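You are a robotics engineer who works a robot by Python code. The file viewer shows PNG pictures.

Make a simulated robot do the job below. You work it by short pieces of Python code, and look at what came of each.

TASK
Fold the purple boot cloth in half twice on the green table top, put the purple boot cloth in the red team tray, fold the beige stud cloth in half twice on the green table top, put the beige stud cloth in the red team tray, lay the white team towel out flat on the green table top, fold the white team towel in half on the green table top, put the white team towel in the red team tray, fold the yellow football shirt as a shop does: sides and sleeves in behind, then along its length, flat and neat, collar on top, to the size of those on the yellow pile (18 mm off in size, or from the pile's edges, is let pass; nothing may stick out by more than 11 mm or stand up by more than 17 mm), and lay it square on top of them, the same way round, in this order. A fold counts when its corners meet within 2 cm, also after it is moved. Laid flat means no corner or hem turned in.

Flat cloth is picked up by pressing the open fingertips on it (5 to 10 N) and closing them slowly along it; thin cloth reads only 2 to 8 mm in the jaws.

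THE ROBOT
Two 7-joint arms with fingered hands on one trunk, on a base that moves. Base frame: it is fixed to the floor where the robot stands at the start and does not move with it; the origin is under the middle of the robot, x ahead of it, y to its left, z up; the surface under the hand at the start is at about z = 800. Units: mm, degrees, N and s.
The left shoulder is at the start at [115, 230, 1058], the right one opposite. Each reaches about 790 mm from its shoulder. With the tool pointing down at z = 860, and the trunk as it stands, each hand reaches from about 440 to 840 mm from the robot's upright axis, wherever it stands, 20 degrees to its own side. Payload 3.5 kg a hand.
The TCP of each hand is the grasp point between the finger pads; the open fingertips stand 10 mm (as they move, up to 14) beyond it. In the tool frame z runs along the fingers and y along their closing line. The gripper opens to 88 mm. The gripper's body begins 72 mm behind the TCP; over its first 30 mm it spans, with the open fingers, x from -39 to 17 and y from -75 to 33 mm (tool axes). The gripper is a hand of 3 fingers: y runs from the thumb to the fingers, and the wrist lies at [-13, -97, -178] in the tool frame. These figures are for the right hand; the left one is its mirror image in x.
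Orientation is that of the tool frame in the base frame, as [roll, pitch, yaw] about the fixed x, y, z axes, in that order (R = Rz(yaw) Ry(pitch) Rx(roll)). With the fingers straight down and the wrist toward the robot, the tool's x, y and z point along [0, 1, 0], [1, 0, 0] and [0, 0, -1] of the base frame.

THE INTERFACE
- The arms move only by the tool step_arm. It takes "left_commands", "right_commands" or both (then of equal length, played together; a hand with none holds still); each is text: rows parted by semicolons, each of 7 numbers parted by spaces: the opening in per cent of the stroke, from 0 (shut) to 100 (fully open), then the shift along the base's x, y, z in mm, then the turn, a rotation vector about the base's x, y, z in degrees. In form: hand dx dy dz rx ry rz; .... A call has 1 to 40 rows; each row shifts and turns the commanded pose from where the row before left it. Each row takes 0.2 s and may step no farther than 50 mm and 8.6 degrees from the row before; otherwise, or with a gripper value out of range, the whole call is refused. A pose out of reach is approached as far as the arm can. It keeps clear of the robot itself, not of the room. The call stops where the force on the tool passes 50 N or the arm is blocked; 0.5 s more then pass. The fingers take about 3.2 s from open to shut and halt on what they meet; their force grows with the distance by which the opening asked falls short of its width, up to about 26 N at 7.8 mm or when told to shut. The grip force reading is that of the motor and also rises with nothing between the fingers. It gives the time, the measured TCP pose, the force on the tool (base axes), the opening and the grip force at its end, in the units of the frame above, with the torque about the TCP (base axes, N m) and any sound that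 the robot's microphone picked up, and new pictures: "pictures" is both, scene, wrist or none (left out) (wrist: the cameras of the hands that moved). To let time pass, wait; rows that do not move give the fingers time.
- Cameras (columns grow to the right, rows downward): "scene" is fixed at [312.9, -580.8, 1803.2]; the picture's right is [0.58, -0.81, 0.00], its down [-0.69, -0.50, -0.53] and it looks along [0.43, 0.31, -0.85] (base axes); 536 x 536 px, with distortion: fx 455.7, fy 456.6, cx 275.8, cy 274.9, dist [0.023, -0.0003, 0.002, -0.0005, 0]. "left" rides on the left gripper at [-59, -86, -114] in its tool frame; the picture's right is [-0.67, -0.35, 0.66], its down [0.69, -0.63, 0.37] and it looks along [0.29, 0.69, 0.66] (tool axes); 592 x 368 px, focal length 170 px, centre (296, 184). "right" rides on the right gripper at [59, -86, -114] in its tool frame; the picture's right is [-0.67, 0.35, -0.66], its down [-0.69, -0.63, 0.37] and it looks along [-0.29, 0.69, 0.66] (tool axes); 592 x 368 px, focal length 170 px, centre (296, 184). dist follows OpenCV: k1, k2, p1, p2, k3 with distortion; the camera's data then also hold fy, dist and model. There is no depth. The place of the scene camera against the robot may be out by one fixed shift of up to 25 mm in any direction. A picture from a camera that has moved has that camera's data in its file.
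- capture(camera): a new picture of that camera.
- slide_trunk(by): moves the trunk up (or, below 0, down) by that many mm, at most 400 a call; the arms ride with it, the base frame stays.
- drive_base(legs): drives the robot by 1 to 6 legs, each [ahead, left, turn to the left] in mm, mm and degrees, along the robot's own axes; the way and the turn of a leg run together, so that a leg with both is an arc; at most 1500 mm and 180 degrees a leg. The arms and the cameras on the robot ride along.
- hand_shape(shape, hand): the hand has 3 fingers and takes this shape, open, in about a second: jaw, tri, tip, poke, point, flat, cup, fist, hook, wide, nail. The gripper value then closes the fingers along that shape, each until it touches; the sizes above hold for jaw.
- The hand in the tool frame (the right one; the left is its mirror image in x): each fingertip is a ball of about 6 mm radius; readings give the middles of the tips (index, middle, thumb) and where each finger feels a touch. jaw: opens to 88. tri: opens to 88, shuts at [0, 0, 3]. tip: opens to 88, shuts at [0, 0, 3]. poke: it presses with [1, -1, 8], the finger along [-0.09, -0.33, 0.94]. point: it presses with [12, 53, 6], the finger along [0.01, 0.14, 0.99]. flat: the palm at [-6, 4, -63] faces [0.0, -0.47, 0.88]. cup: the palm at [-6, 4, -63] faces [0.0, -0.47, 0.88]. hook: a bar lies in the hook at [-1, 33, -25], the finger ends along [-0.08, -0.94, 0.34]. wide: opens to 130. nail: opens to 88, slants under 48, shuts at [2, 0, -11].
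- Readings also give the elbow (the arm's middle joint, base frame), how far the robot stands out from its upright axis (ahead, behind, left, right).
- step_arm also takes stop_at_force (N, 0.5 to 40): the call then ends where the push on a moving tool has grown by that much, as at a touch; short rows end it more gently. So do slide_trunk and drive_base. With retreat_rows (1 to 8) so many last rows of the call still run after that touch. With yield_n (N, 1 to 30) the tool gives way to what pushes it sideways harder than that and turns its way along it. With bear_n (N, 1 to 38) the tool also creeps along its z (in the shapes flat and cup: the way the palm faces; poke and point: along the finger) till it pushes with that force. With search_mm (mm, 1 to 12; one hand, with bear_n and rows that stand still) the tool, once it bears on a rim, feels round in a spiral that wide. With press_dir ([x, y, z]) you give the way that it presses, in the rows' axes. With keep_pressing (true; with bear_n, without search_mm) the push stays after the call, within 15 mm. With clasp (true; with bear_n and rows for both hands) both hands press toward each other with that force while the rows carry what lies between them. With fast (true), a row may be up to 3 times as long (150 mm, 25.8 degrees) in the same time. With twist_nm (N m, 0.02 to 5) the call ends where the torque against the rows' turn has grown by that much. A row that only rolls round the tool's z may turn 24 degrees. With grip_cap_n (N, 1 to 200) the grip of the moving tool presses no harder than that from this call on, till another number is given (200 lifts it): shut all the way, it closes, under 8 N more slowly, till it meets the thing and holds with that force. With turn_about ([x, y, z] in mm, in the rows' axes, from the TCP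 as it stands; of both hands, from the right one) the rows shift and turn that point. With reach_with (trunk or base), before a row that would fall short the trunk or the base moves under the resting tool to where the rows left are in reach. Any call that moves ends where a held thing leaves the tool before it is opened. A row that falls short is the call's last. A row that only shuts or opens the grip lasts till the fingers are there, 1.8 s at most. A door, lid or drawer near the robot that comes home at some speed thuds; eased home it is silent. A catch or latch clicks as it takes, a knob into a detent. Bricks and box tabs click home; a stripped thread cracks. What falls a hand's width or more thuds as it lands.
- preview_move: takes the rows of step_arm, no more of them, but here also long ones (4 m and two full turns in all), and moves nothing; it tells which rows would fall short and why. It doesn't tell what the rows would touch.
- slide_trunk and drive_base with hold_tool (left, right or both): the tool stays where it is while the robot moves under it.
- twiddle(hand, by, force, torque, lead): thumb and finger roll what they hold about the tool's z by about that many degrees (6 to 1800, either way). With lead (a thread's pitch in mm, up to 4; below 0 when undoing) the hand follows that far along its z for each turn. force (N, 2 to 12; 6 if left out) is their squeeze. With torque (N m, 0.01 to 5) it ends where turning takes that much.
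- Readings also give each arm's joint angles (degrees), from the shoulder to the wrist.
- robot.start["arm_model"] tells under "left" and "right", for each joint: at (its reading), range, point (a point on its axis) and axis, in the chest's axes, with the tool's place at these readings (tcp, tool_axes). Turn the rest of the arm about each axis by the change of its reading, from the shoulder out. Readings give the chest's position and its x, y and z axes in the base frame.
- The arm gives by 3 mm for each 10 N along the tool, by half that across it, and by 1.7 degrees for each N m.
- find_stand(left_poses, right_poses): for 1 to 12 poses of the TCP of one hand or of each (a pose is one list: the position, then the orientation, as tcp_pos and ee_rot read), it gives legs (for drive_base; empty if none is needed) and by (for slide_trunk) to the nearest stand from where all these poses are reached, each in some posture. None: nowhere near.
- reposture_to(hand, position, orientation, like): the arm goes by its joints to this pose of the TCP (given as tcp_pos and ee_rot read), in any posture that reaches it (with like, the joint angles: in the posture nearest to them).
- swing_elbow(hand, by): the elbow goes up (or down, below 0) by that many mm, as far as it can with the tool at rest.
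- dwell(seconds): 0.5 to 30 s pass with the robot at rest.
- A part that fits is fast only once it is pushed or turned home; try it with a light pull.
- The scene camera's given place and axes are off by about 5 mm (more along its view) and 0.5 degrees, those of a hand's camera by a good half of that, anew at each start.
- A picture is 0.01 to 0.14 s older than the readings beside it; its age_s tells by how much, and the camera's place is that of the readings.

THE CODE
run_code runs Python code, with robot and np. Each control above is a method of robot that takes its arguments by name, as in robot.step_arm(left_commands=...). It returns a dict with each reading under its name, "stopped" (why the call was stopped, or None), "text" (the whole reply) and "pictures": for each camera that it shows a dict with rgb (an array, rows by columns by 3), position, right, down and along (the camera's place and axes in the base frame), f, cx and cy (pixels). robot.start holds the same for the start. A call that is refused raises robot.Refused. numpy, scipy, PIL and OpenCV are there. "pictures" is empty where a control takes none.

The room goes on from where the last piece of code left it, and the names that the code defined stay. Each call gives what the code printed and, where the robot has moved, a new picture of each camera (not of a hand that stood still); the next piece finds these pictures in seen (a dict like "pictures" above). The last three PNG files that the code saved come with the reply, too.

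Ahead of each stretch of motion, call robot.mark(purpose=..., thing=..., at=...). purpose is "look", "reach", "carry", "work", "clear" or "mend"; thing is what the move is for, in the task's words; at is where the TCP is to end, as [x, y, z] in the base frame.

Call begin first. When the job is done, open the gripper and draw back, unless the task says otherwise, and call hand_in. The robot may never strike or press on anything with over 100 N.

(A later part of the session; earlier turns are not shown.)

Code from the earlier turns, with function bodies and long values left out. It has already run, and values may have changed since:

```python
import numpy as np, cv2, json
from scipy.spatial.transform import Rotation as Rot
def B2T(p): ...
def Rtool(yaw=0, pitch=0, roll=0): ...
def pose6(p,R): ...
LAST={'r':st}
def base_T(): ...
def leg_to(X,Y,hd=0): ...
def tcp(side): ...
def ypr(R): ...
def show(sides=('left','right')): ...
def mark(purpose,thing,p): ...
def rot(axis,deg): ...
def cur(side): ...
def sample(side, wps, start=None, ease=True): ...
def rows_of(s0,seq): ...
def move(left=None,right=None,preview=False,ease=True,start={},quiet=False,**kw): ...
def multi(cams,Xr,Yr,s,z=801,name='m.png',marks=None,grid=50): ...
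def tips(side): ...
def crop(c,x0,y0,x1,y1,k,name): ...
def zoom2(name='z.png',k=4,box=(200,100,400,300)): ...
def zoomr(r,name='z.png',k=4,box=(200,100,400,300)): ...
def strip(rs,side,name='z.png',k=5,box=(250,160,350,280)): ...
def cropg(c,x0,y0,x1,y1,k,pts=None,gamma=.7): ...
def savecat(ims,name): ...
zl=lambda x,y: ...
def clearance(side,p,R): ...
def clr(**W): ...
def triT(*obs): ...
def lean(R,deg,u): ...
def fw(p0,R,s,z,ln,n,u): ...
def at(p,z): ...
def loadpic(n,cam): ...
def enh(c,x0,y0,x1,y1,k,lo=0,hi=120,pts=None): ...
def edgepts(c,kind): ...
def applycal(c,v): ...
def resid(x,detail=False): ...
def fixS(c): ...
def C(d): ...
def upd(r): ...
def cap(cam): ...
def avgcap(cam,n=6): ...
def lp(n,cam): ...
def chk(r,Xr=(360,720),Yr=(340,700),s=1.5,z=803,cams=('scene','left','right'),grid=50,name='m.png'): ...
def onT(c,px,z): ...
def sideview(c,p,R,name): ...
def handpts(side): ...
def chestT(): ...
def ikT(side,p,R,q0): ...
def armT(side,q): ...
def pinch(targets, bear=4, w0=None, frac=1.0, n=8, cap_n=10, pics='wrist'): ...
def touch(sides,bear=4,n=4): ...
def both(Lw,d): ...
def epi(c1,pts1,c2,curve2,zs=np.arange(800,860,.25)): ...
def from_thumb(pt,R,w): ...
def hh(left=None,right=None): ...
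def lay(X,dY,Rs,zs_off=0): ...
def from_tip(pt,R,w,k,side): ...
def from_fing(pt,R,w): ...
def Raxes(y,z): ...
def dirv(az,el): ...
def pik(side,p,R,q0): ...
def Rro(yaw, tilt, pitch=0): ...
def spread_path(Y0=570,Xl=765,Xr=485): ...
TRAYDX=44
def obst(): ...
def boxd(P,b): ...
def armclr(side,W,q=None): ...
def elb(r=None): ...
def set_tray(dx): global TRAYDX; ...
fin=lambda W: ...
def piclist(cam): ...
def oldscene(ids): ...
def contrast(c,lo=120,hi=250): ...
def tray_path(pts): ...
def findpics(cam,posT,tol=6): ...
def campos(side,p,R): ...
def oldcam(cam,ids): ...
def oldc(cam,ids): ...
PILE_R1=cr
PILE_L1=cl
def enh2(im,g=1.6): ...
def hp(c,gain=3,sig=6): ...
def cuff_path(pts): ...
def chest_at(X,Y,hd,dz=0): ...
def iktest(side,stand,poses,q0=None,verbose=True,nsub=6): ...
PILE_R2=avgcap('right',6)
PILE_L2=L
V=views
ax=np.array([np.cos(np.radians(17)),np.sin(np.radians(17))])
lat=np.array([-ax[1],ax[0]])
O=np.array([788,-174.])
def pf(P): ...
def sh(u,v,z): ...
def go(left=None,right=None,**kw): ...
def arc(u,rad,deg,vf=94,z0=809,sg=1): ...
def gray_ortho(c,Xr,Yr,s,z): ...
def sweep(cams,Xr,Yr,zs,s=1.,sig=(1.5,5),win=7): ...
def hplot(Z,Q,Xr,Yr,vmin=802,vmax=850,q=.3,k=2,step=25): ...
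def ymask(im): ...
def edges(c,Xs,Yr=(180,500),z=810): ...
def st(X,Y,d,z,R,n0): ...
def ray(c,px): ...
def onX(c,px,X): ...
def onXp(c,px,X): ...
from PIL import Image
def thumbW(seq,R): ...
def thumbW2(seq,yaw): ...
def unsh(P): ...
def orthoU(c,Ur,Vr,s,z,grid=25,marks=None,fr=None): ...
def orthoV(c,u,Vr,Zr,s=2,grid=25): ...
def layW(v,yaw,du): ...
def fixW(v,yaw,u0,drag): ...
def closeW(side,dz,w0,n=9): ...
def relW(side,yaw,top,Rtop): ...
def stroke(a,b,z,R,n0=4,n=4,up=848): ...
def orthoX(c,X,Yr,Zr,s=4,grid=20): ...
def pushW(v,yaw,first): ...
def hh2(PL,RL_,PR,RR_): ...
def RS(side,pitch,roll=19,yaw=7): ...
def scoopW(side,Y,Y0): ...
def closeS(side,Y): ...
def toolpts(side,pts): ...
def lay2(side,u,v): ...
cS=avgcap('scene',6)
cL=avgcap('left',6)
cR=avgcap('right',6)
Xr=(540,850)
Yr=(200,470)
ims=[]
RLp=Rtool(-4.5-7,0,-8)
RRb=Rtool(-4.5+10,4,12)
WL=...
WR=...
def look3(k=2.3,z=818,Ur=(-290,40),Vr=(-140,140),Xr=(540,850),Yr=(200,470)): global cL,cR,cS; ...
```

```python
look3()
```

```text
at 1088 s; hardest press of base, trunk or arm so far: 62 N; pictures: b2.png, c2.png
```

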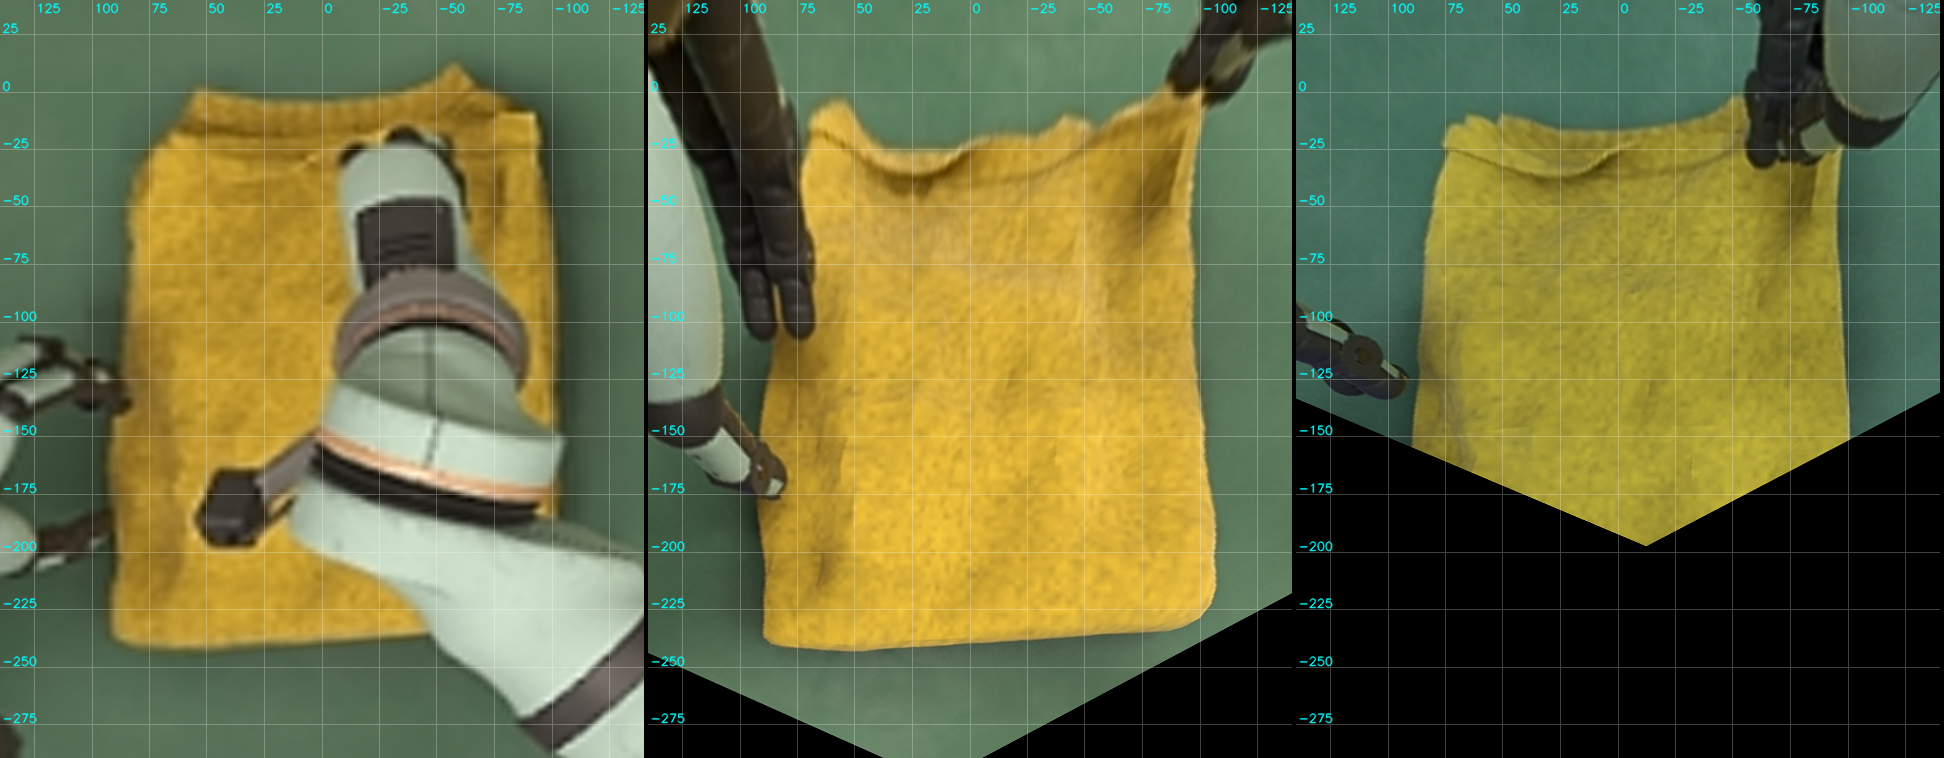

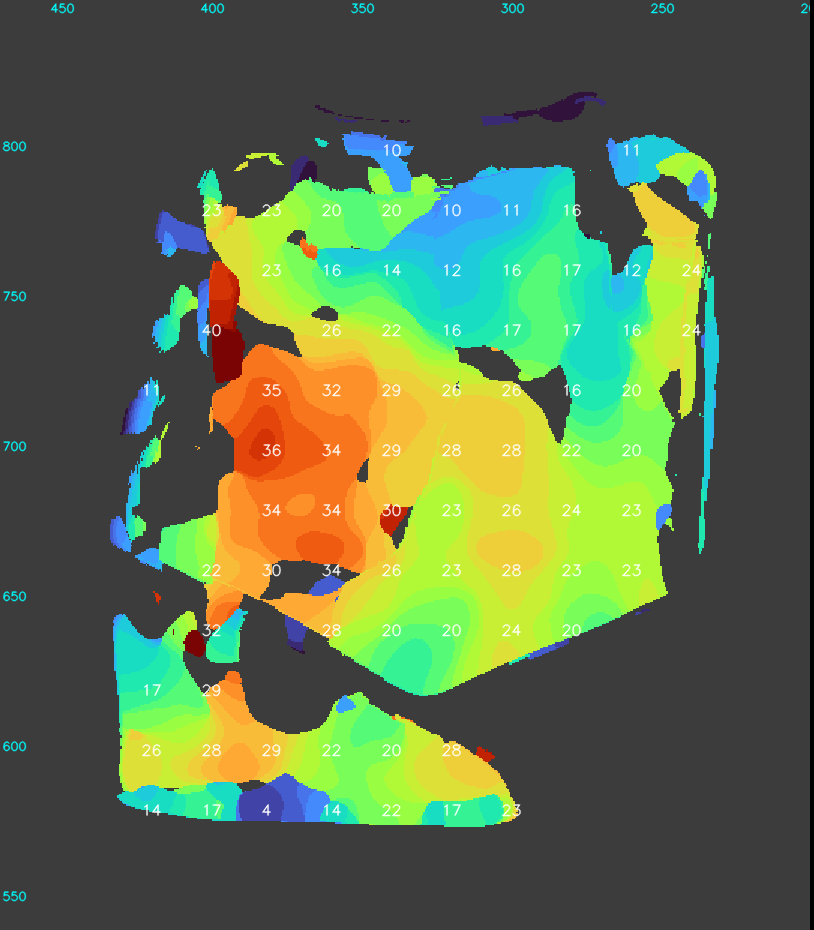

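```python
RLp=Rtool(-4.5-5,0,-6)
WL=[]
for i,(u,v) in enumerate([(-135,55),(-135,33),(-110,33),(-110,55)]):
    WL+=[(3 if i==0 else 1,sh(u,v,850),RLp,36),(3,sh(u,v,812.5),RLp,36),(3,None,None,36),(2,sh(u,v,848),RLp,36)]
WL+=[(2,sh(-100,58,866),RLp,36)]
RRw=Rtool(-4.5+9,0,10)
WR=[(12,sh(-55,-90,875),RRw,(0,50)),(28,None,None,50)]
print(sum(w[0] for w in WL)); print(hh(WL,WR)); print(armclr('left',WL)); print(armclr('right',WR))
s0,seq=sample('left',WL); print(rows_of(s0,seq)[1])
```

```text
40
hand-hand (37.0, 20)
37.0
((61, 'tray', 0), array([427., 631., 973.]), array([ 58.,  30., -33.,  84.,  59., -90.,  67.]), 0.8)
((136, 'table', 0), array([ 410.,   52., 1000.]), array([ 68.,  18., -32.,  62.,  57., -79.,  55.]), 0.2)
[np.float64(25.079872407968875), np.float64(0.8758021388386347)]
at 1088 s; hardest press of base, trunk or arm so far: 62 N; pictures: none, as the robot has not moved
```

```python
WL=[]
for i,(u,v) in enumerate([(-135,55),(-135,33),(-110,33),(-110,55)]):
    WL+=[(3 if i==0 else 1,sh(u,v,857),RLp,36),(3,sh(u,v,812.5),RLp,36),(3,None,None,36),(2,sh(u,v,855),RLp,36)]
WL+=[(2,sh(-100,58,870),RLp,36)]
mark('work','yellow football shirt',sh(-100,58,870))
r=go(left=WL,right=WR)
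```

```text
left forearm clr (62, 'tray', 0) elbow [428. 631. 974.] ikerr 0.8
right forearm clr (136, 'table', 0) elbow [ 410.   52. 1000.] ikerr 0.2
left clearance (26.1, 'table5')
right clearance (81.0, 'table5')
left 40 rows, max step [25.1  0.9]
right 40 rows, max step [3.3 0.4]
t 1092.6 stopped stopped in row 22 (left hand): the held thing left the tool; the commanded pose is now the measured one base [ 82.3 327.1  -4.9] chest z 1132.1
  left [707.8 366.8 850.9] ypr [-9.6 -0.3 -6. ] w 35.1 gf 0.1 F [-0.   0.1  3.1] q [57, 27, -36, 85, 56, -90, 70]
  right [752.  239.4 874.3] ypr [ 4.3  0.3 10.1] w 49.5 gf 0.1 F [ 0.3 -0.6  2.2] q [67, 18, -32, 64, 56, -80, 56]
  >> ["left joints allow a turn about the tool's z of: [90.0, -50.0]", "right joints allow a turn about the tool's z of: [60.0, -60.0]", 'hardest press of base, trunk or arm so far: 62 N', 'stops so far: 1', 'stopped in row 22 (left hand): the held thing left the tool; the commanded pose is now the measured one']
   elbows [[423.0, 619.0, 966.0], [408.0, 49.0, 998.0]]
at 1093 s; hardest press of base, trunk or arm so far: 62 N; pictures: scene, right, left
```

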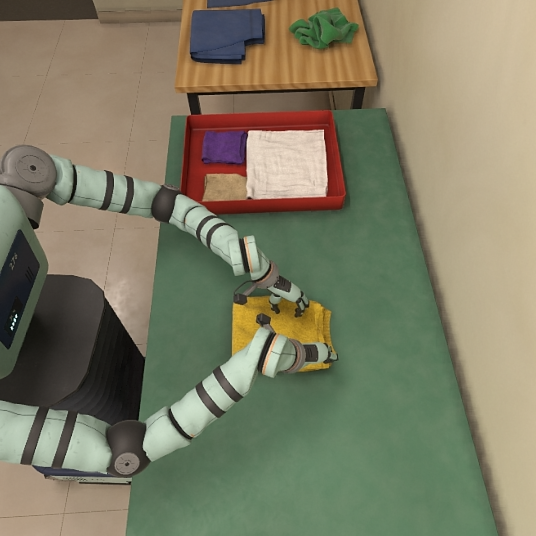

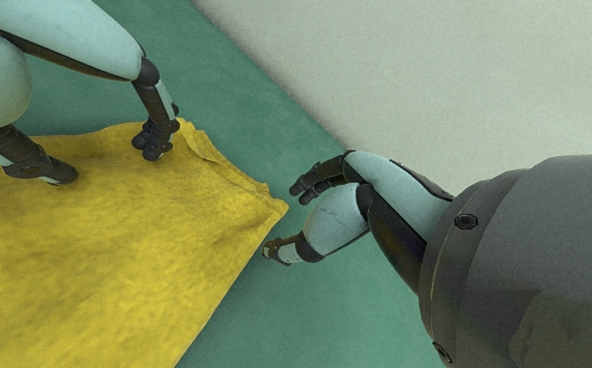

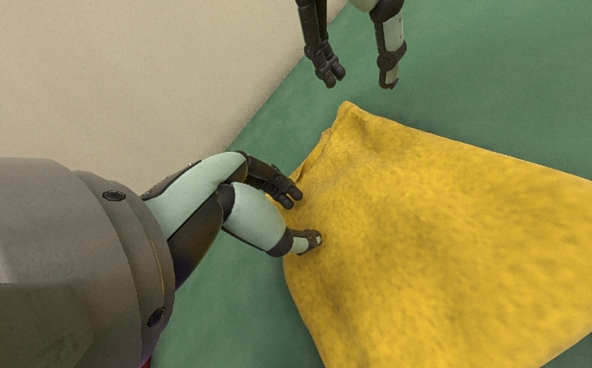

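```python
look3()
```

```text
at 1093 s; hardest press of base, trunk or arm so far: 62 N; pictures: b2.png, c2.png
```

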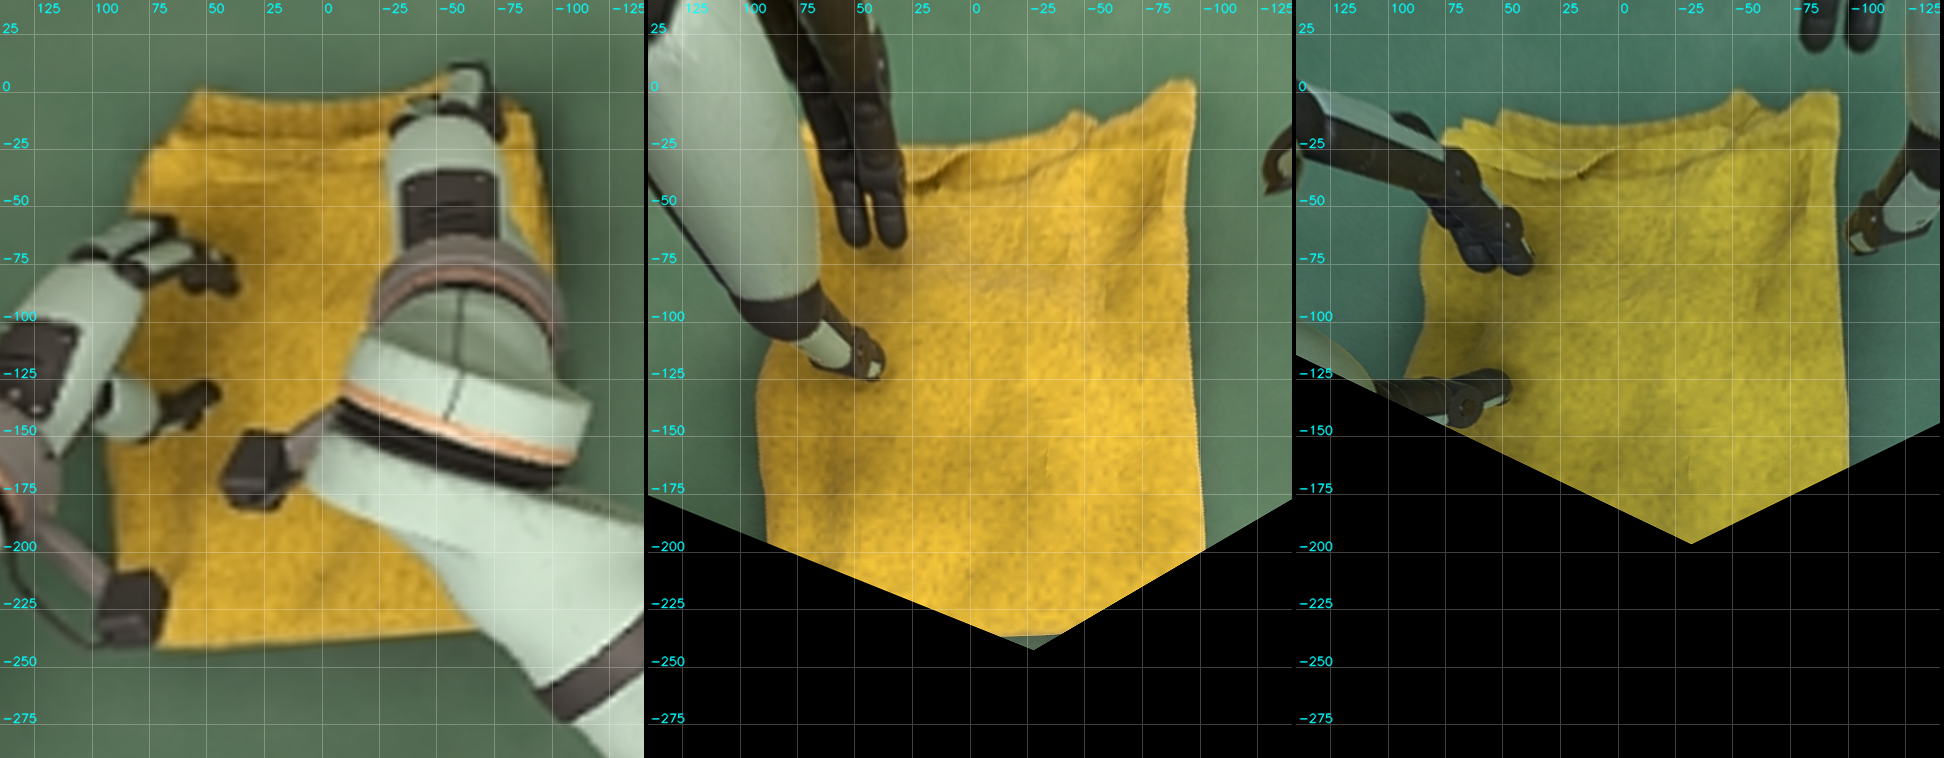

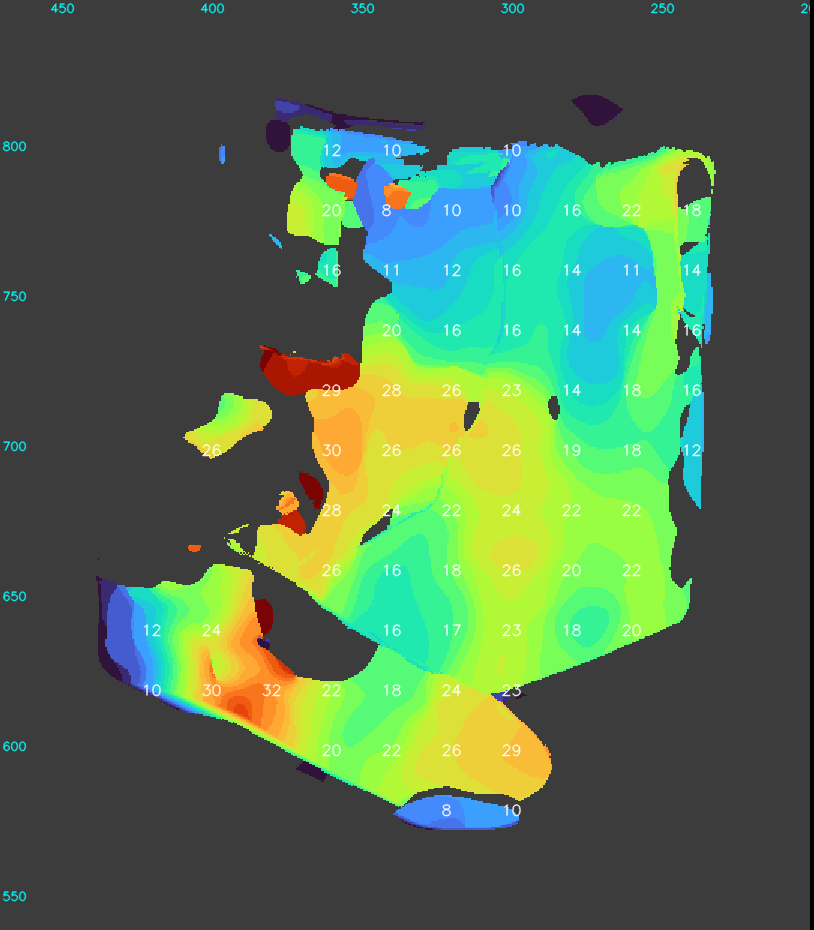

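```python
mark('work','yellow football shirt',sh(-110,56,857))
def pat(side,p,R,w,n0=2,up=44,nd=3):
    W=[(n0,np.array(p)+[0,0,up],R,w),(3,p,R,w),(nd,None,None,w),(2,np.array(p)+[0,0,up],R,w)] if n0 else [(3,p,R,w),(nd,None,None,w),(2,np.array(p)+[0,0,up],R,w)]
    r=move(**{side:W},quiet=True); print(side,np.round(tcp(side)[0],1),r['stopped']); return r
pat('left',sh(-110,31,812.5),RLp,36,n0=0)
pat('left',sh(-110,56,812.5),RLp,36,n0=2)
pat('left',sh(-198,48,812.5),RLp,36,n0=4)
show()
```

```text
>> ["left joints allow a turn about the tool's z of: [100.0, -60.0]", 'hardest press of base, trunk or arm so far: 62 N', 'stops so far: 1']
left [705.2 364.9 857.3] None
  >> ["left joints allow a turn about the tool's z of: [100.0, -80.0]", 'hardest press of base, trunk or arm so far: 62 N', 'stops so far: 1']
left [708.7 388.7 856.8] None
  >> ["left joints allow a turn about the tool's z of: [220.0, -70.0]", 'hardest press of base, trunk or arm so far: 62 N', 'stops so far: 1']
left [619.6 389.2 855.9] None
t 1099.9 stopped None base [ 82.3 327.1  -4.9] chest z 1132.7
  left [619.6 389.2 855.9] ypr [-9.5 -0.  -6.1] w 35.9 gf 0.0 F [-0.2  0.1  2.6] q [45, 33, -34, 110, 59, -104, 83]
  right [751.1 239.5 875. ] ypr [ 4.3  0.4 10. ] w 49.5 gf 0.0 F [ 0.1 -0.6  1.4] q [67, 18, -32, 64, 56, -80, 56]
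at 1100 s; hardest press of base, trunk or arm so far: 62 N; pictures: scene, left
```

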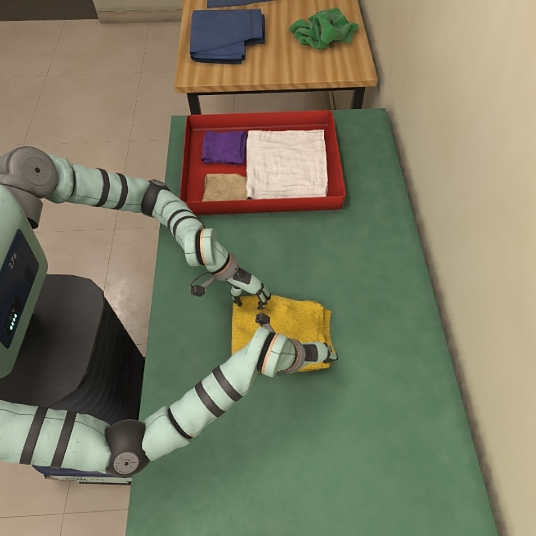

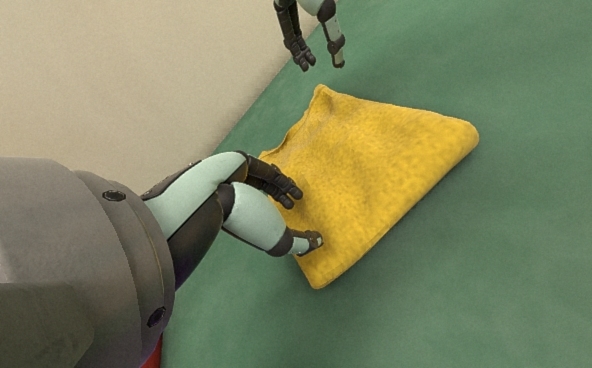

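```python
look3(z=812)
```

```text
at 1100 s; hardest press of base, trunk or arm so far: 62 N; pictures: b2.png, c2.png
```

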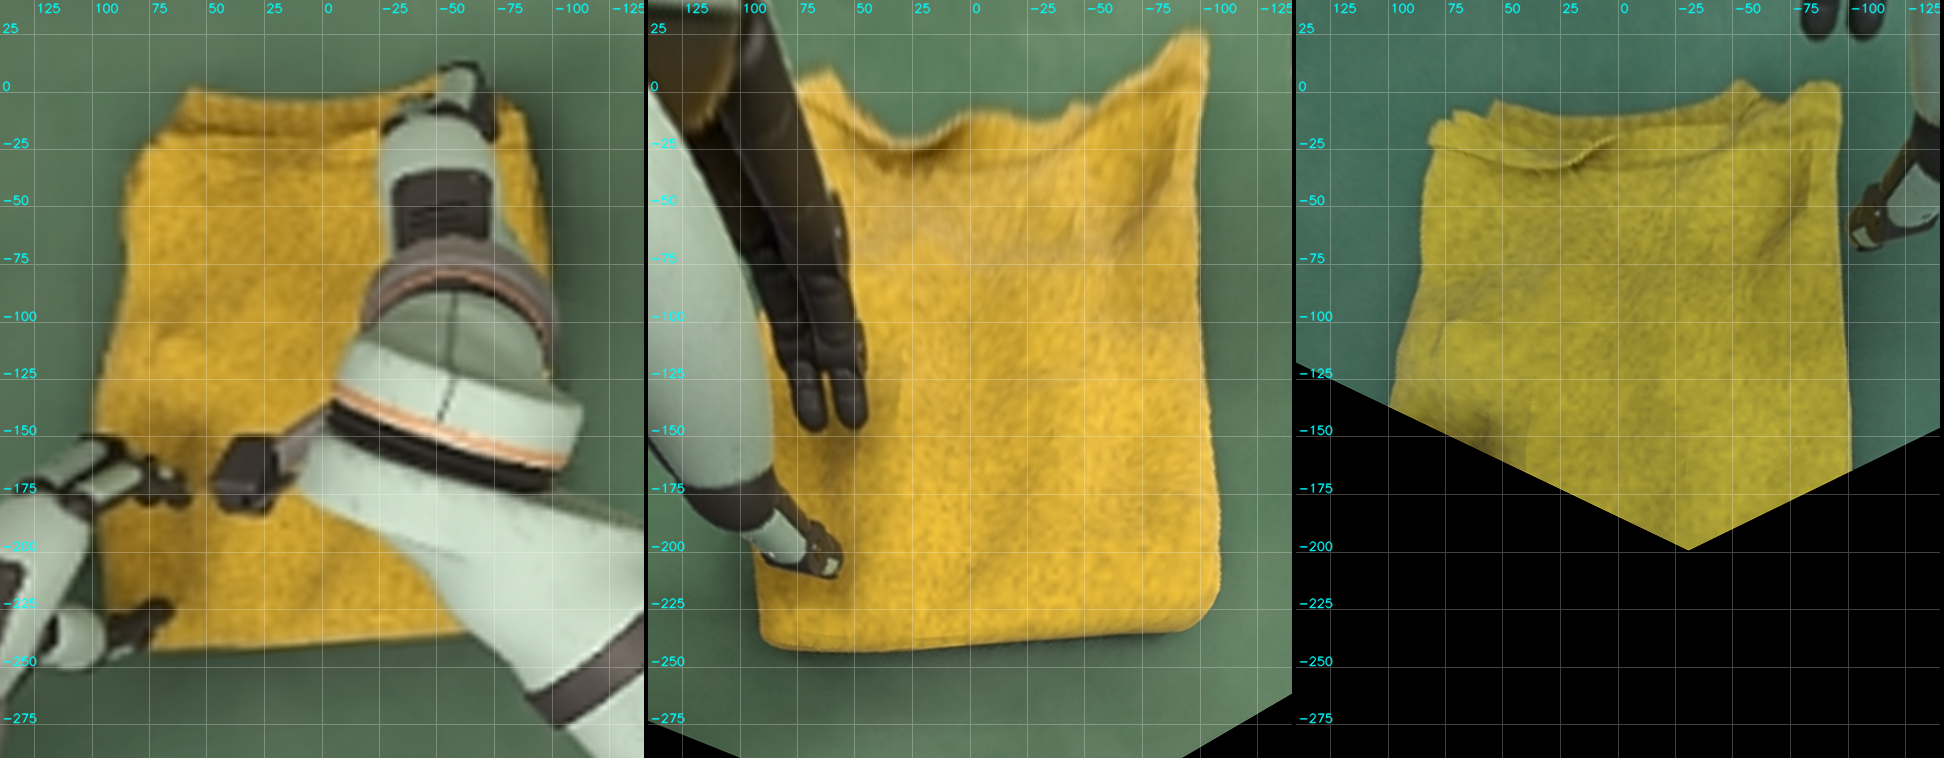

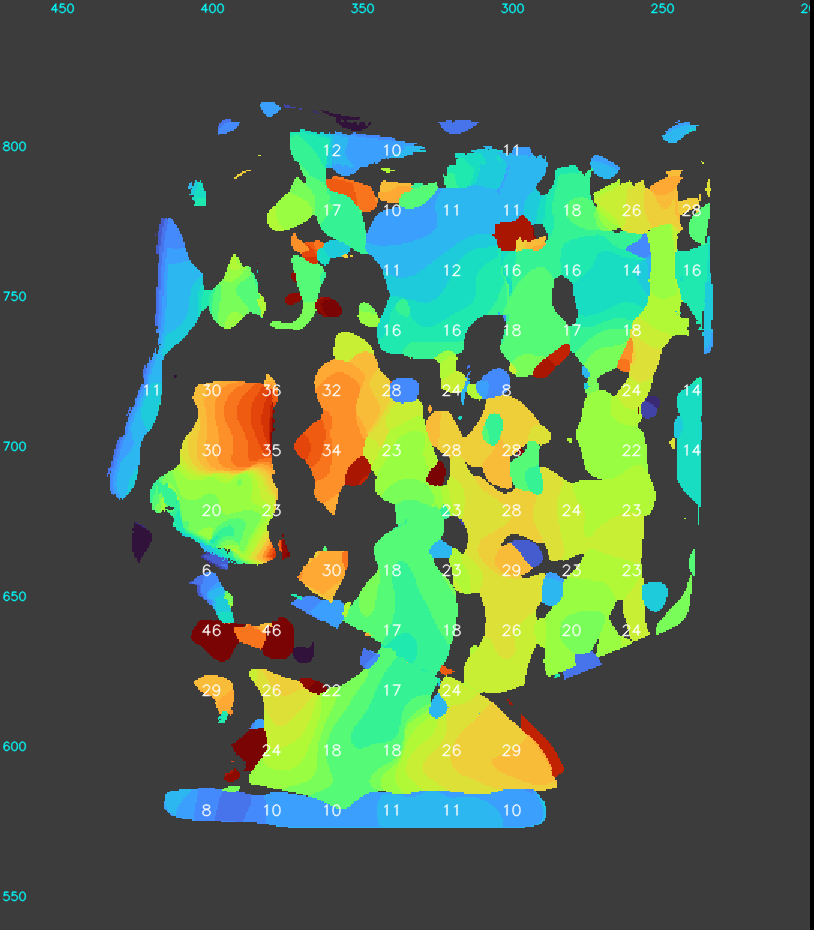

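```python
for n in ('PILE_R1','PILE_L1','PILE_R2','PILE_L2'):
    c=globals()[n]; print(n,B2T(c['position']).round(),B2T(c['along']).round(2))
im=np.concatenate([np.concatenate([PILE_L1['rgb'],PILE_R1['rgb']],1),np.concatenate([PILE_L2['rgb'],PILE_R2['rgb']],1)],0)
Image.fromarray(cv2.resize(im,None,fx=1.6,fy=1.6)).save('b2.png')
print({k:v for k,v in LAST['r'].items() if 'stand' in k or 'trunk' in k or 'chest' in k})
print(list(V.keys()))
```

```text
PILE_R1 [ 620. -207. 1093.] [ 0.74 -0.14 -0.66]
PILE_L1 [ 631.   63. 1084.] [ 0.79  0.11 -0.6 ]
PILE_R2 [ 346. -147.  994.] [ 0.88 -0.23 -0.41]
PILE_L2 [668. 327. 992.] [ 0.5  -0.76 -0.42]
{'trunk travel left (down, up)': [-210.0, 245.0], 'stands out': [730.0, 260.0, 430.0, 330.0], 'chest position': [322.7, 122.3, 1132.7], 'chest axes': [[0.5496, -0.8197, -0.161], [0.8306, 0.5569, -0.0002], [0.0899, -0.1336, 0.987]], 'hardest press of base, trunk or arm so far': '62 N'}
[373, 394, 620, 709, 735, 'L2', 'R2', 'apex', 'prelay', 'laid', 'fix', 'apex2', 'prelay2', 'apex3', 'unf', 'unf2', 'rf0', 't3', 't4', 't5', 't6', 'apex4', 'apex5', 'prelay3', 'laid3']
at 1100 s; hardest press of base, trunk or arm so far: 62 N; pictures: b2.png
```

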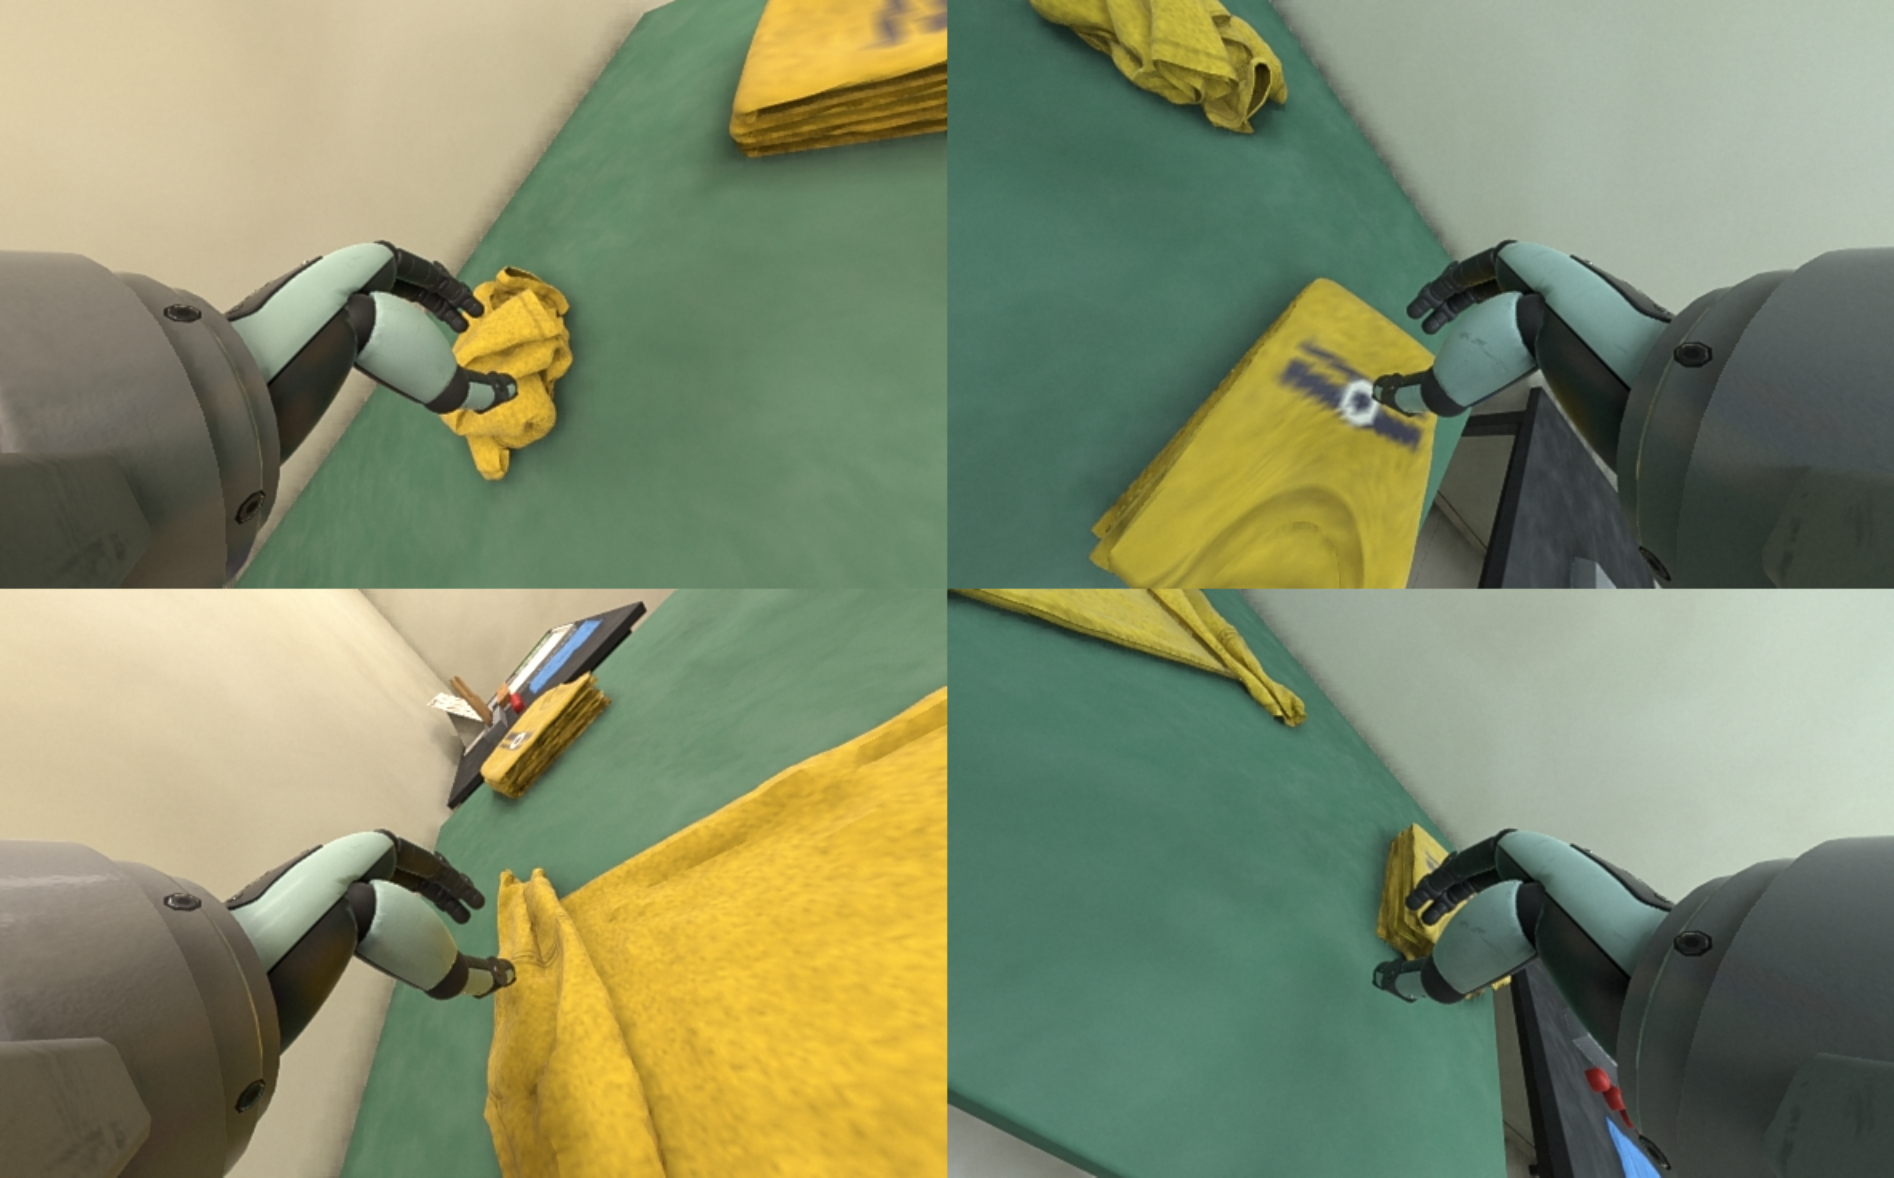

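```python
print('dark far-left corner',triT((PILE_L2,(281,135)),(PILE_R1,(367,244))))
for z in (740,760,780,800): print(z,'near-left',onT(PILE_L2,(403,10),z),'far-left',onT(PILE_L2,(281,135),z),onT(PILE_R1,(367,244),z))
print('red thing',triT((PILE_L2,(323,70)),(PILE_R2,((1600-947)/1.6,(1082-589)/1.6))))
savecat([cropg(PILE_L2,255,0,420,145,6),cropg(PILE_R2,330,220,470,368,6)],'b2.png')
savecat([cropg(PILE_R1,70,150,400,368,4)],'c2.png')
```

```text
dark far-left corner ([1070.2, -600.5, 793.6], [[0.9, 0.0], [1.1, -1.0]])
740 near-left [[ 298.9 -824.2  740. ]] far-left [[1193.5 -874.4  740. ]] [[1140.  -665.4  740. ]]
760 near-left [[ 328.2 -732.7  760. ]] far-left [[1151.8 -779.   760. ]] [[1110.6 -639.4  760. ]]
780 near-left [[ 357.6 -641.3  780. ]] far-left [[1110.  -683.6  780. ]] [[1081.1 -613.5  780. ]]
800 near-left [[ 386.9 -549.9  800. ]] far-left [[1068.3 -588.1  800. ]] [[1051.7 -587.5  800. ]]
red thing ([703.7, -783.5, 828.1], [[1.2, 0.9], [2.4, -1.1]])
at 1100 s; hardest press of base, trunk or arm so far: 62 N; pictures: b2.png, c2.png
```

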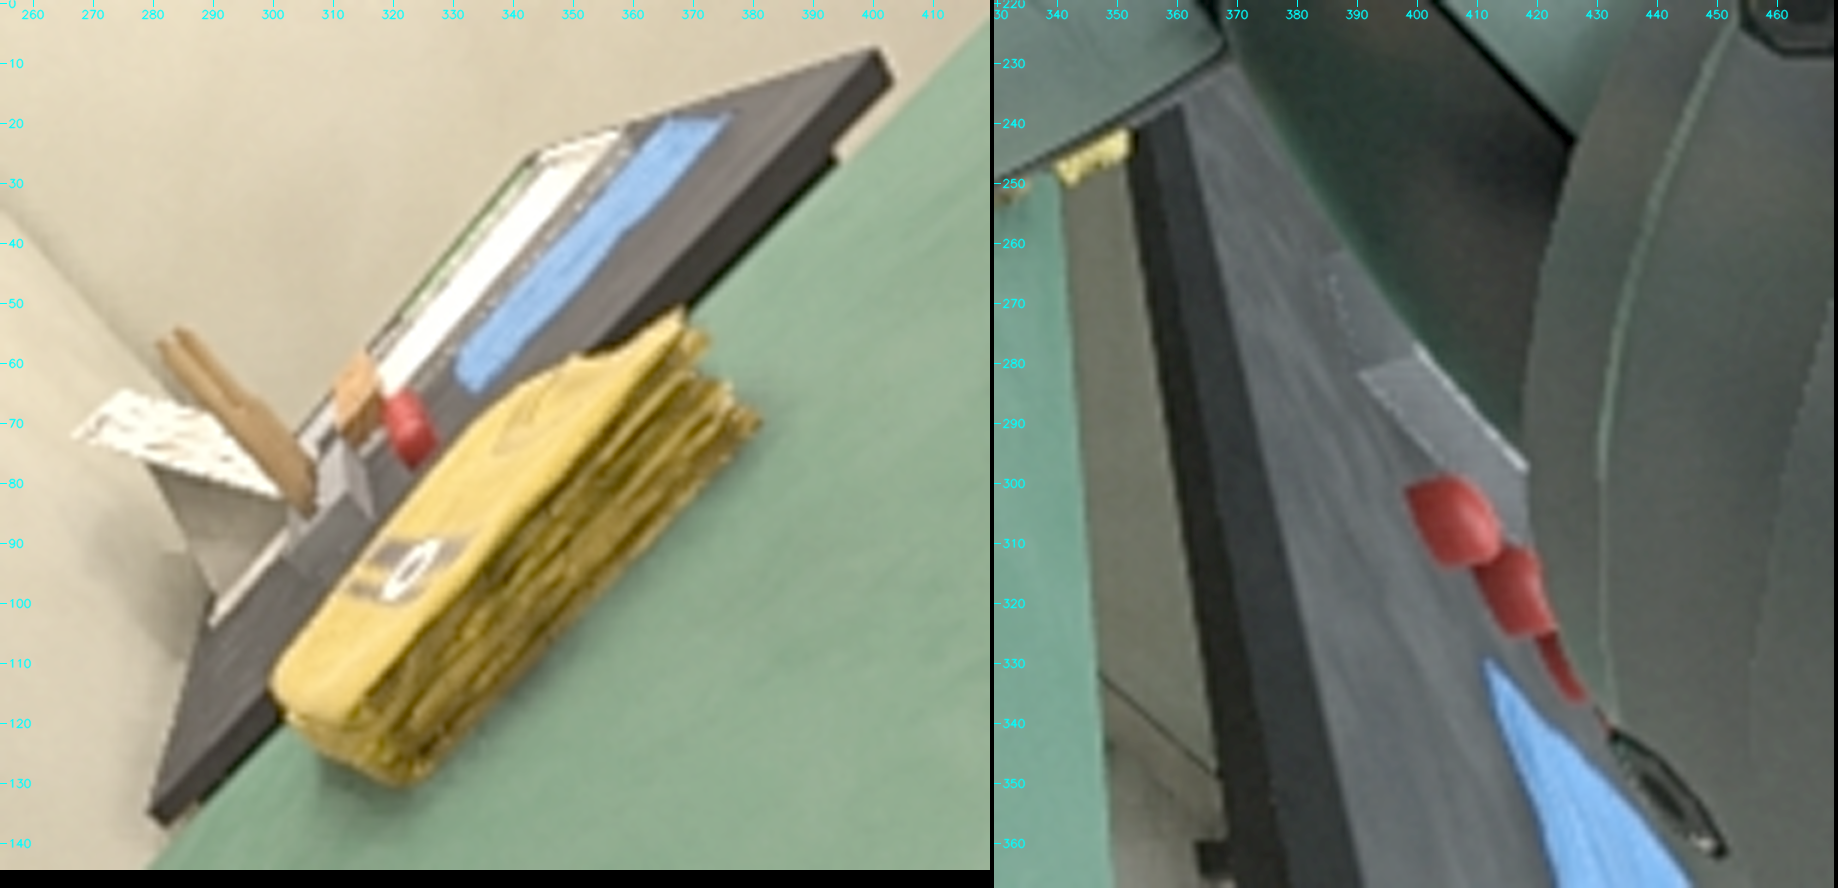

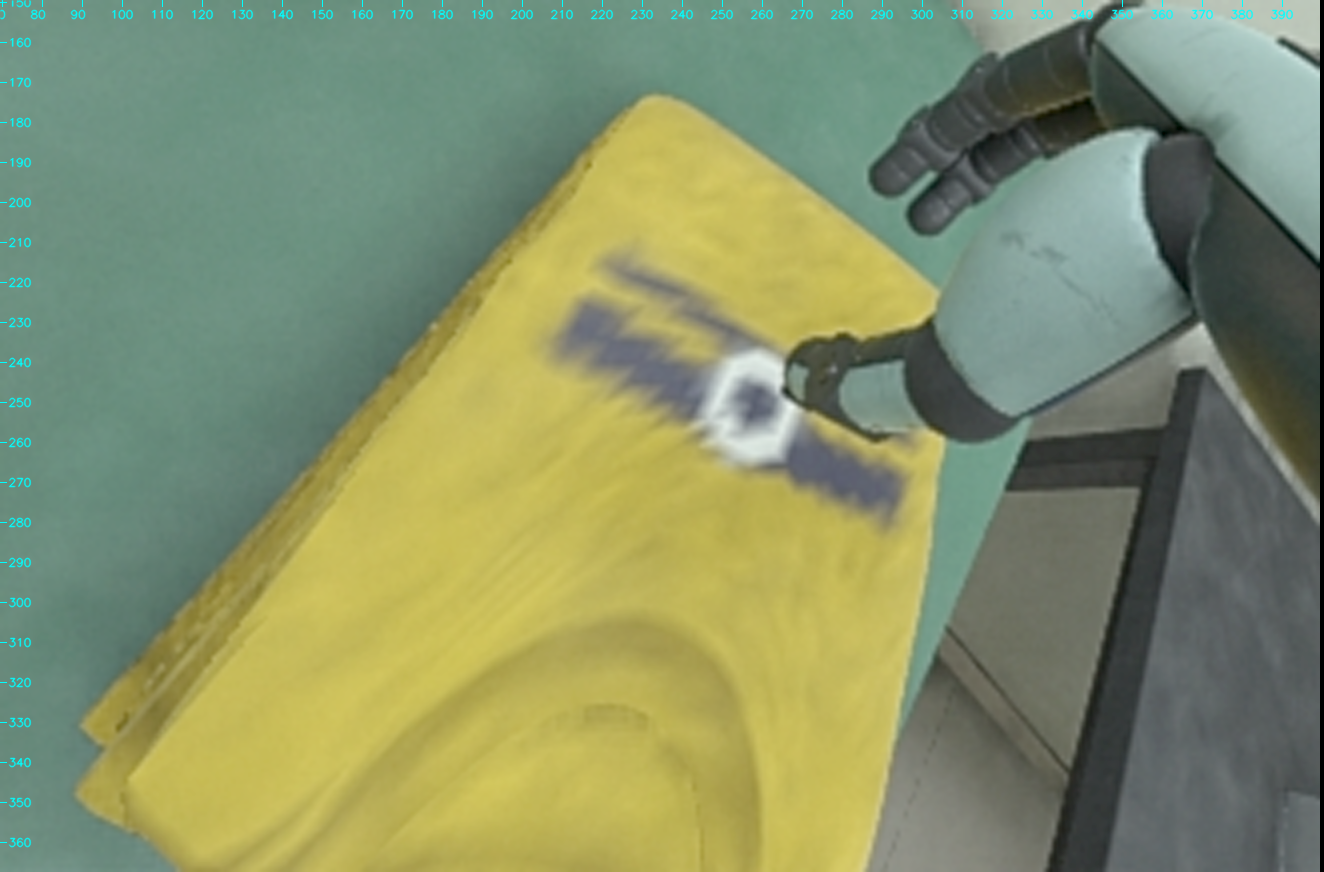

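```python
def obst():
    return [((370,1080),(-1600,1140),801.5,'table'),((430+TRAYDX,894+TRAYDX),(710,1082),857,'tray'),((600,850),(-420,-150),880,'pile'),((660,1080),(-1400,-730),1000,'things')]
def PP(a,l,z): return np.r_[O+a*ax+l*lat,z]
def RP(side,pitch,az=17,yw=8,rl=8):
    sg=1 if side=='left' else -1
    return Rot.from_euler('z',az,degrees=True).as_matrix()@Rot.from_euler('y',-pitch,degrees=True).as_matrix()@Rtool(-sg*yw,0,-sg*rl)
def laypath(side,half=64,lc=-97,p0=25,p1=45):
    sg=1 if side=='left' else -1
    out=[(PP(-150,lc+sg*half,1090),RP(side,5)),(PP(-15,lc+sg*half,1075),RP(side,p0))]
    for th in (0,30,60,90):
        out.append((PP(-8-190*np.sin(np.radians(th)),lc+sg*half,868+190*np.cos(np.radians(th))),RP(side,p0+(p1-p0)*th/90)))
    return out
for stand in [(60,-470,12),(80,-430,5)]:
    print('stand',stand)
    for s in ('left','right'): iktest(s,stand,laypath(s))
```

```text
stand (60, -470, 12)
  left [ 654. -249. 1090.] [ 9.   5.  -7.3] err 0.1 q [79, 30, -25, 87, 79, -119, 83] elb [ 358.  -96. 1078.] wr [ 538. -232. 1256.] (229, 'table')
  left [ 783. -210. 1075.] [ 8.2 24.7 -4.3] err 0.1 q [82, 26, -29, 61, 46, -71, 54] elb [ 369. -120. 1085.] wr [ 619. -207. 1195.] (233, 'pile')
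  left [ 790. -208. 1058.] [ 8.2 24.7 -4.3] err 0.1 q [81, 25, -30, 59, 44, -68, 53] elb [ 369. -123. 1080.] wr [ 626. -205. 1178.] (221, 'pile')
  left [ 699. -236. 1033.] [ 7.6 31.3 -3.1] err 0.7 q [63, 30, -30, 95, 35, -82, 70] elb [ 320.  -81. 1001.] wr [ 523. -237. 1134.] (158, 'table')
  left [ 633. -256.  963.] [ 6.8 37.9 -1.7] err 0.9 q [47, 30, -36, 112, 16, -80, 78] elb [260. -71. 934.] wr [ 446. -260. 1044.] (122, 'table')
  left [ 608. -263.  868.] [ 5.8 44.4 -0.1] err 0.0 q [36, 30, -45, 107, -14, -65, 88] elb [206. -75. 894.] wr [ 414. -270.  927.] (69, 'table')
  right [ 692. -372. 1090.] [25.   5.   7.3] err 0.0 q [81, 24, -24, 79, 76, -112, 70] elb [ 483. -646. 1084.] wr [ 605. -451. 1256.] (165, 'things')
  right [ 821. -332. 1075.] [25.8 24.7  4.3] err 0.2 q [87, 18, -28, 48, 49, -61, 39] elb [ 479. -603. 1104.] wr [ 686. -426. 1195.] (196, 'things')
  right [ 827. -330. 1058.] [25.8 24.7  4.3] err 0.1 q [87, 17, -29, 44, 48, -57, 37] elb [ 477. -598. 1102.] wr [ 693. -424. 1178.] (198, 'things')
  right [ 737. -358. 1033.] [26.4 31.3  3.1] err 0.6 q [66, 24, -29, 88, 37, -73, 57] elb [ 457. -675. 1003.] wr [ 590. -456. 1134.] (153, 'table')
  right [ 670. -378.  963.] [27.2 37.9  1.7] err 0.9 q [48, 25, -33, 106, 18, -69, 63] elb [ 403. -718.  928.] wr [ 513. -479. 1044.] (78, 'table')
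  right [ 646. -386.  868.] [28.2 44.4  0.1] err 0.0 q [34, 23, -38, 102, -12, -49, 69] elb [ 340. -735.  879.] wr [ 481. -489.  927.] (35, 'table')
stand (80, -430, 5)
  left [ 654. -249. 1090.] [ 9.   5.  -7.3] err 0.0 q [74, 36, -23, 100, 87, -132, 100] elb [ 405.  -60. 1068.] wr [ 538. -232. 1256.] (218, 'table')
  left [ 783. -210. 1075.] [ 8.2 24.7 -4.3] err 0.0 q [73, 33, -26, 80, 46, -86, 66] elb [ 407.  -73. 1056.] wr [ 619. -207. 1195.] (206, 'table')
  left [ 790. -208. 1058.] [ 8.2 24.7 -4.3] err 0.0 q [72, 33, -27, 79, 44, -82, 65] elb [ 405.  -73. 1050.] wr [ 626. -205. 1178.] (199, 'pile')
  left [ 699. -236. 1033.] [ 7.6 31.3 -3.1] err 0.7 q [58, 34, -28, 108, 37, -96, 79] elb [363. -48. 986.] wr [ 523. -236. 1134.] (137, 'table')
  left [ 633. -256.  963.] [ 6.8 37.9 -1.7] err 1.0 q [43, 34, -37, 122, 16, -94, 87] elb [305. -38. 928.] wr [ 446. -260. 1044.] (94, 'table')
  left [ 608. -263.  868.] [ 5.8 44.4 -0.1] err 0.0 q [33, 35, -50, 116, -13, -81, 99] elb [257. -32. 898.] wr [ 414. -270.  927.] (68, 'table')
  right [ 692. -372. 1090.] [25.   5.   7.3] err 0.0 q [82, 22, -25, 81, 79, -111, 69] elb [ 478. -641. 1082.] wr [ 605. -451. 1256.] (171, 'things')
  right [ 821. -332. 1075.] [25.8 24.7  4.3] err 0.2 q [87, 15, -28, 51, 50, -63, 37] elb [ 476. -596. 1097.] wr [ 686. -426. 1195.] (199, 'things')
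  right [ 827. -330. 1058.] [25.8 24.7  4.3] err 0.1 q [87, 14, -29, 48, 50, -59, 35] elb [ 474. -591. 1094.] wr [ 693. -424. 1178.] (200, 'things')
  right [ 737. -358. 1033.] [26.4 31.3  3.1] err 0.6 q [66, 21, -29, 90, 39, -73, 53] elb [ 447. -664.  996.] wr [ 590. -456. 1134.] (147, 'table')
  right [ 670. -378.  963.] [27.2 37.9  1.7] err 0.9 q [47, 23, -33, 108, 21, -67, 58] elb [ 385. -705.  920.] wr [ 513. -479. 1044.] (70, 'table')
  right [ 646. -386.  868.] [28.2 44.4  0.1] err 0.0 q [32, 21, -38, 104, -8, -44, 60] elb [ 316. -717.  871.] wr [ 481. -489.  927.] (35, 'table')
at 1100 s; hardest press of base, trunk or arm so far: 62 N; pictures: none, as the robot has not moved
```

```python
AZ=-2.3
RLq=RP('left',-2.5,AZ); RRq=RP('right',-2.5,AZ)
w0=56
thL=sh(-58,66,810.3); thR=sh(-51,-68,810.3)
pL=from_thumb(thL,RLq,w0); pR=from_thumb(thR,RRq,w0)
for s,p,R in (('left',pL,RLq),('right',pR,RRq)):
    sx=1 if s=='right' else -1
    print(s,p.round(1),unsh(p),[ (unsh(p+R@np.array(q)),round((p+R@np.array(q))[2],1)) for q in ([5*sx,w0/2+6.3,2.6],[-9*sx,w0/2+6.3,3.2])])
WL=[(4,sh(-150,58,868),None,(36,45)),(9,pL+[0,0,42],RLq,(45,w0))]
WR=[(13,pR+[0,0,42],RRq,(50,w0))]
print(hh(WL,WR),hh2(pL,RLq,pR,RRq))
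mark('reach','yellow football shirt',pL)
r=go(left=WL,right=WR)
```

```text
left [794.6 389.6 811.6] (-24.0, 63.0) [((9.4, 54.2), np.float64(808.3)), ((10.7, 67.9), np.float64(805.6))]
right [791.4 264.2 811.6] (-17.4, -62.4) [((15.3, -51.1), np.float64(808.3)), ((17.7, -64.6), np.float64(805.6))]
hand-hand (17.2, 12)
17.2 17.2
left forearm clr (56, 'tray', 0) elbow [ 458.  575. 1016.] ikerr 1.0
right forearm clr (151, 'table', 0) elbow [ 433.  131. 1061.] ikerr 1.0
left clearance (65.5, 'table5')
right clearance (65.5, 'table5')
left 13 rows, max step [18.7  0.4]
right 13 rows, max step [6.  0.3]
t 1103.9 stopped None base [ 82.4 327.1  -4.9] chest z 1132.8
  left [795.  389.6 853.6] ypr [-9.9 -2.6 -8. ] w 56.2 gf 0.0 F [-0.5  1.8  4. ] q [69, 23, -32, 53, 60, -75, 47]
  right [794.1 264.8 852.8] ypr [ 5.7 -2.4  8.5] w 56.6 gf 0.1 F [-0.  -1.1  2.3] q [82, 7, -32, 26, 57, -63, 38]
  >> ["left joints allow a turn about the tool's z of: [40.0, -50.0]", "right joints allow a turn about the tool's z of: [20.0, -10.0]", 'hardest press of base, trunk or arm so far: 62 N', 'stops so far: 1']
   elbows [[456.0, 576.0, 1015.0], [432.0, 128.0, 1060.0]]
at 1104 s; hardest press of base, trunk or arm so far: 62 N; pictures: scene, right, left
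```

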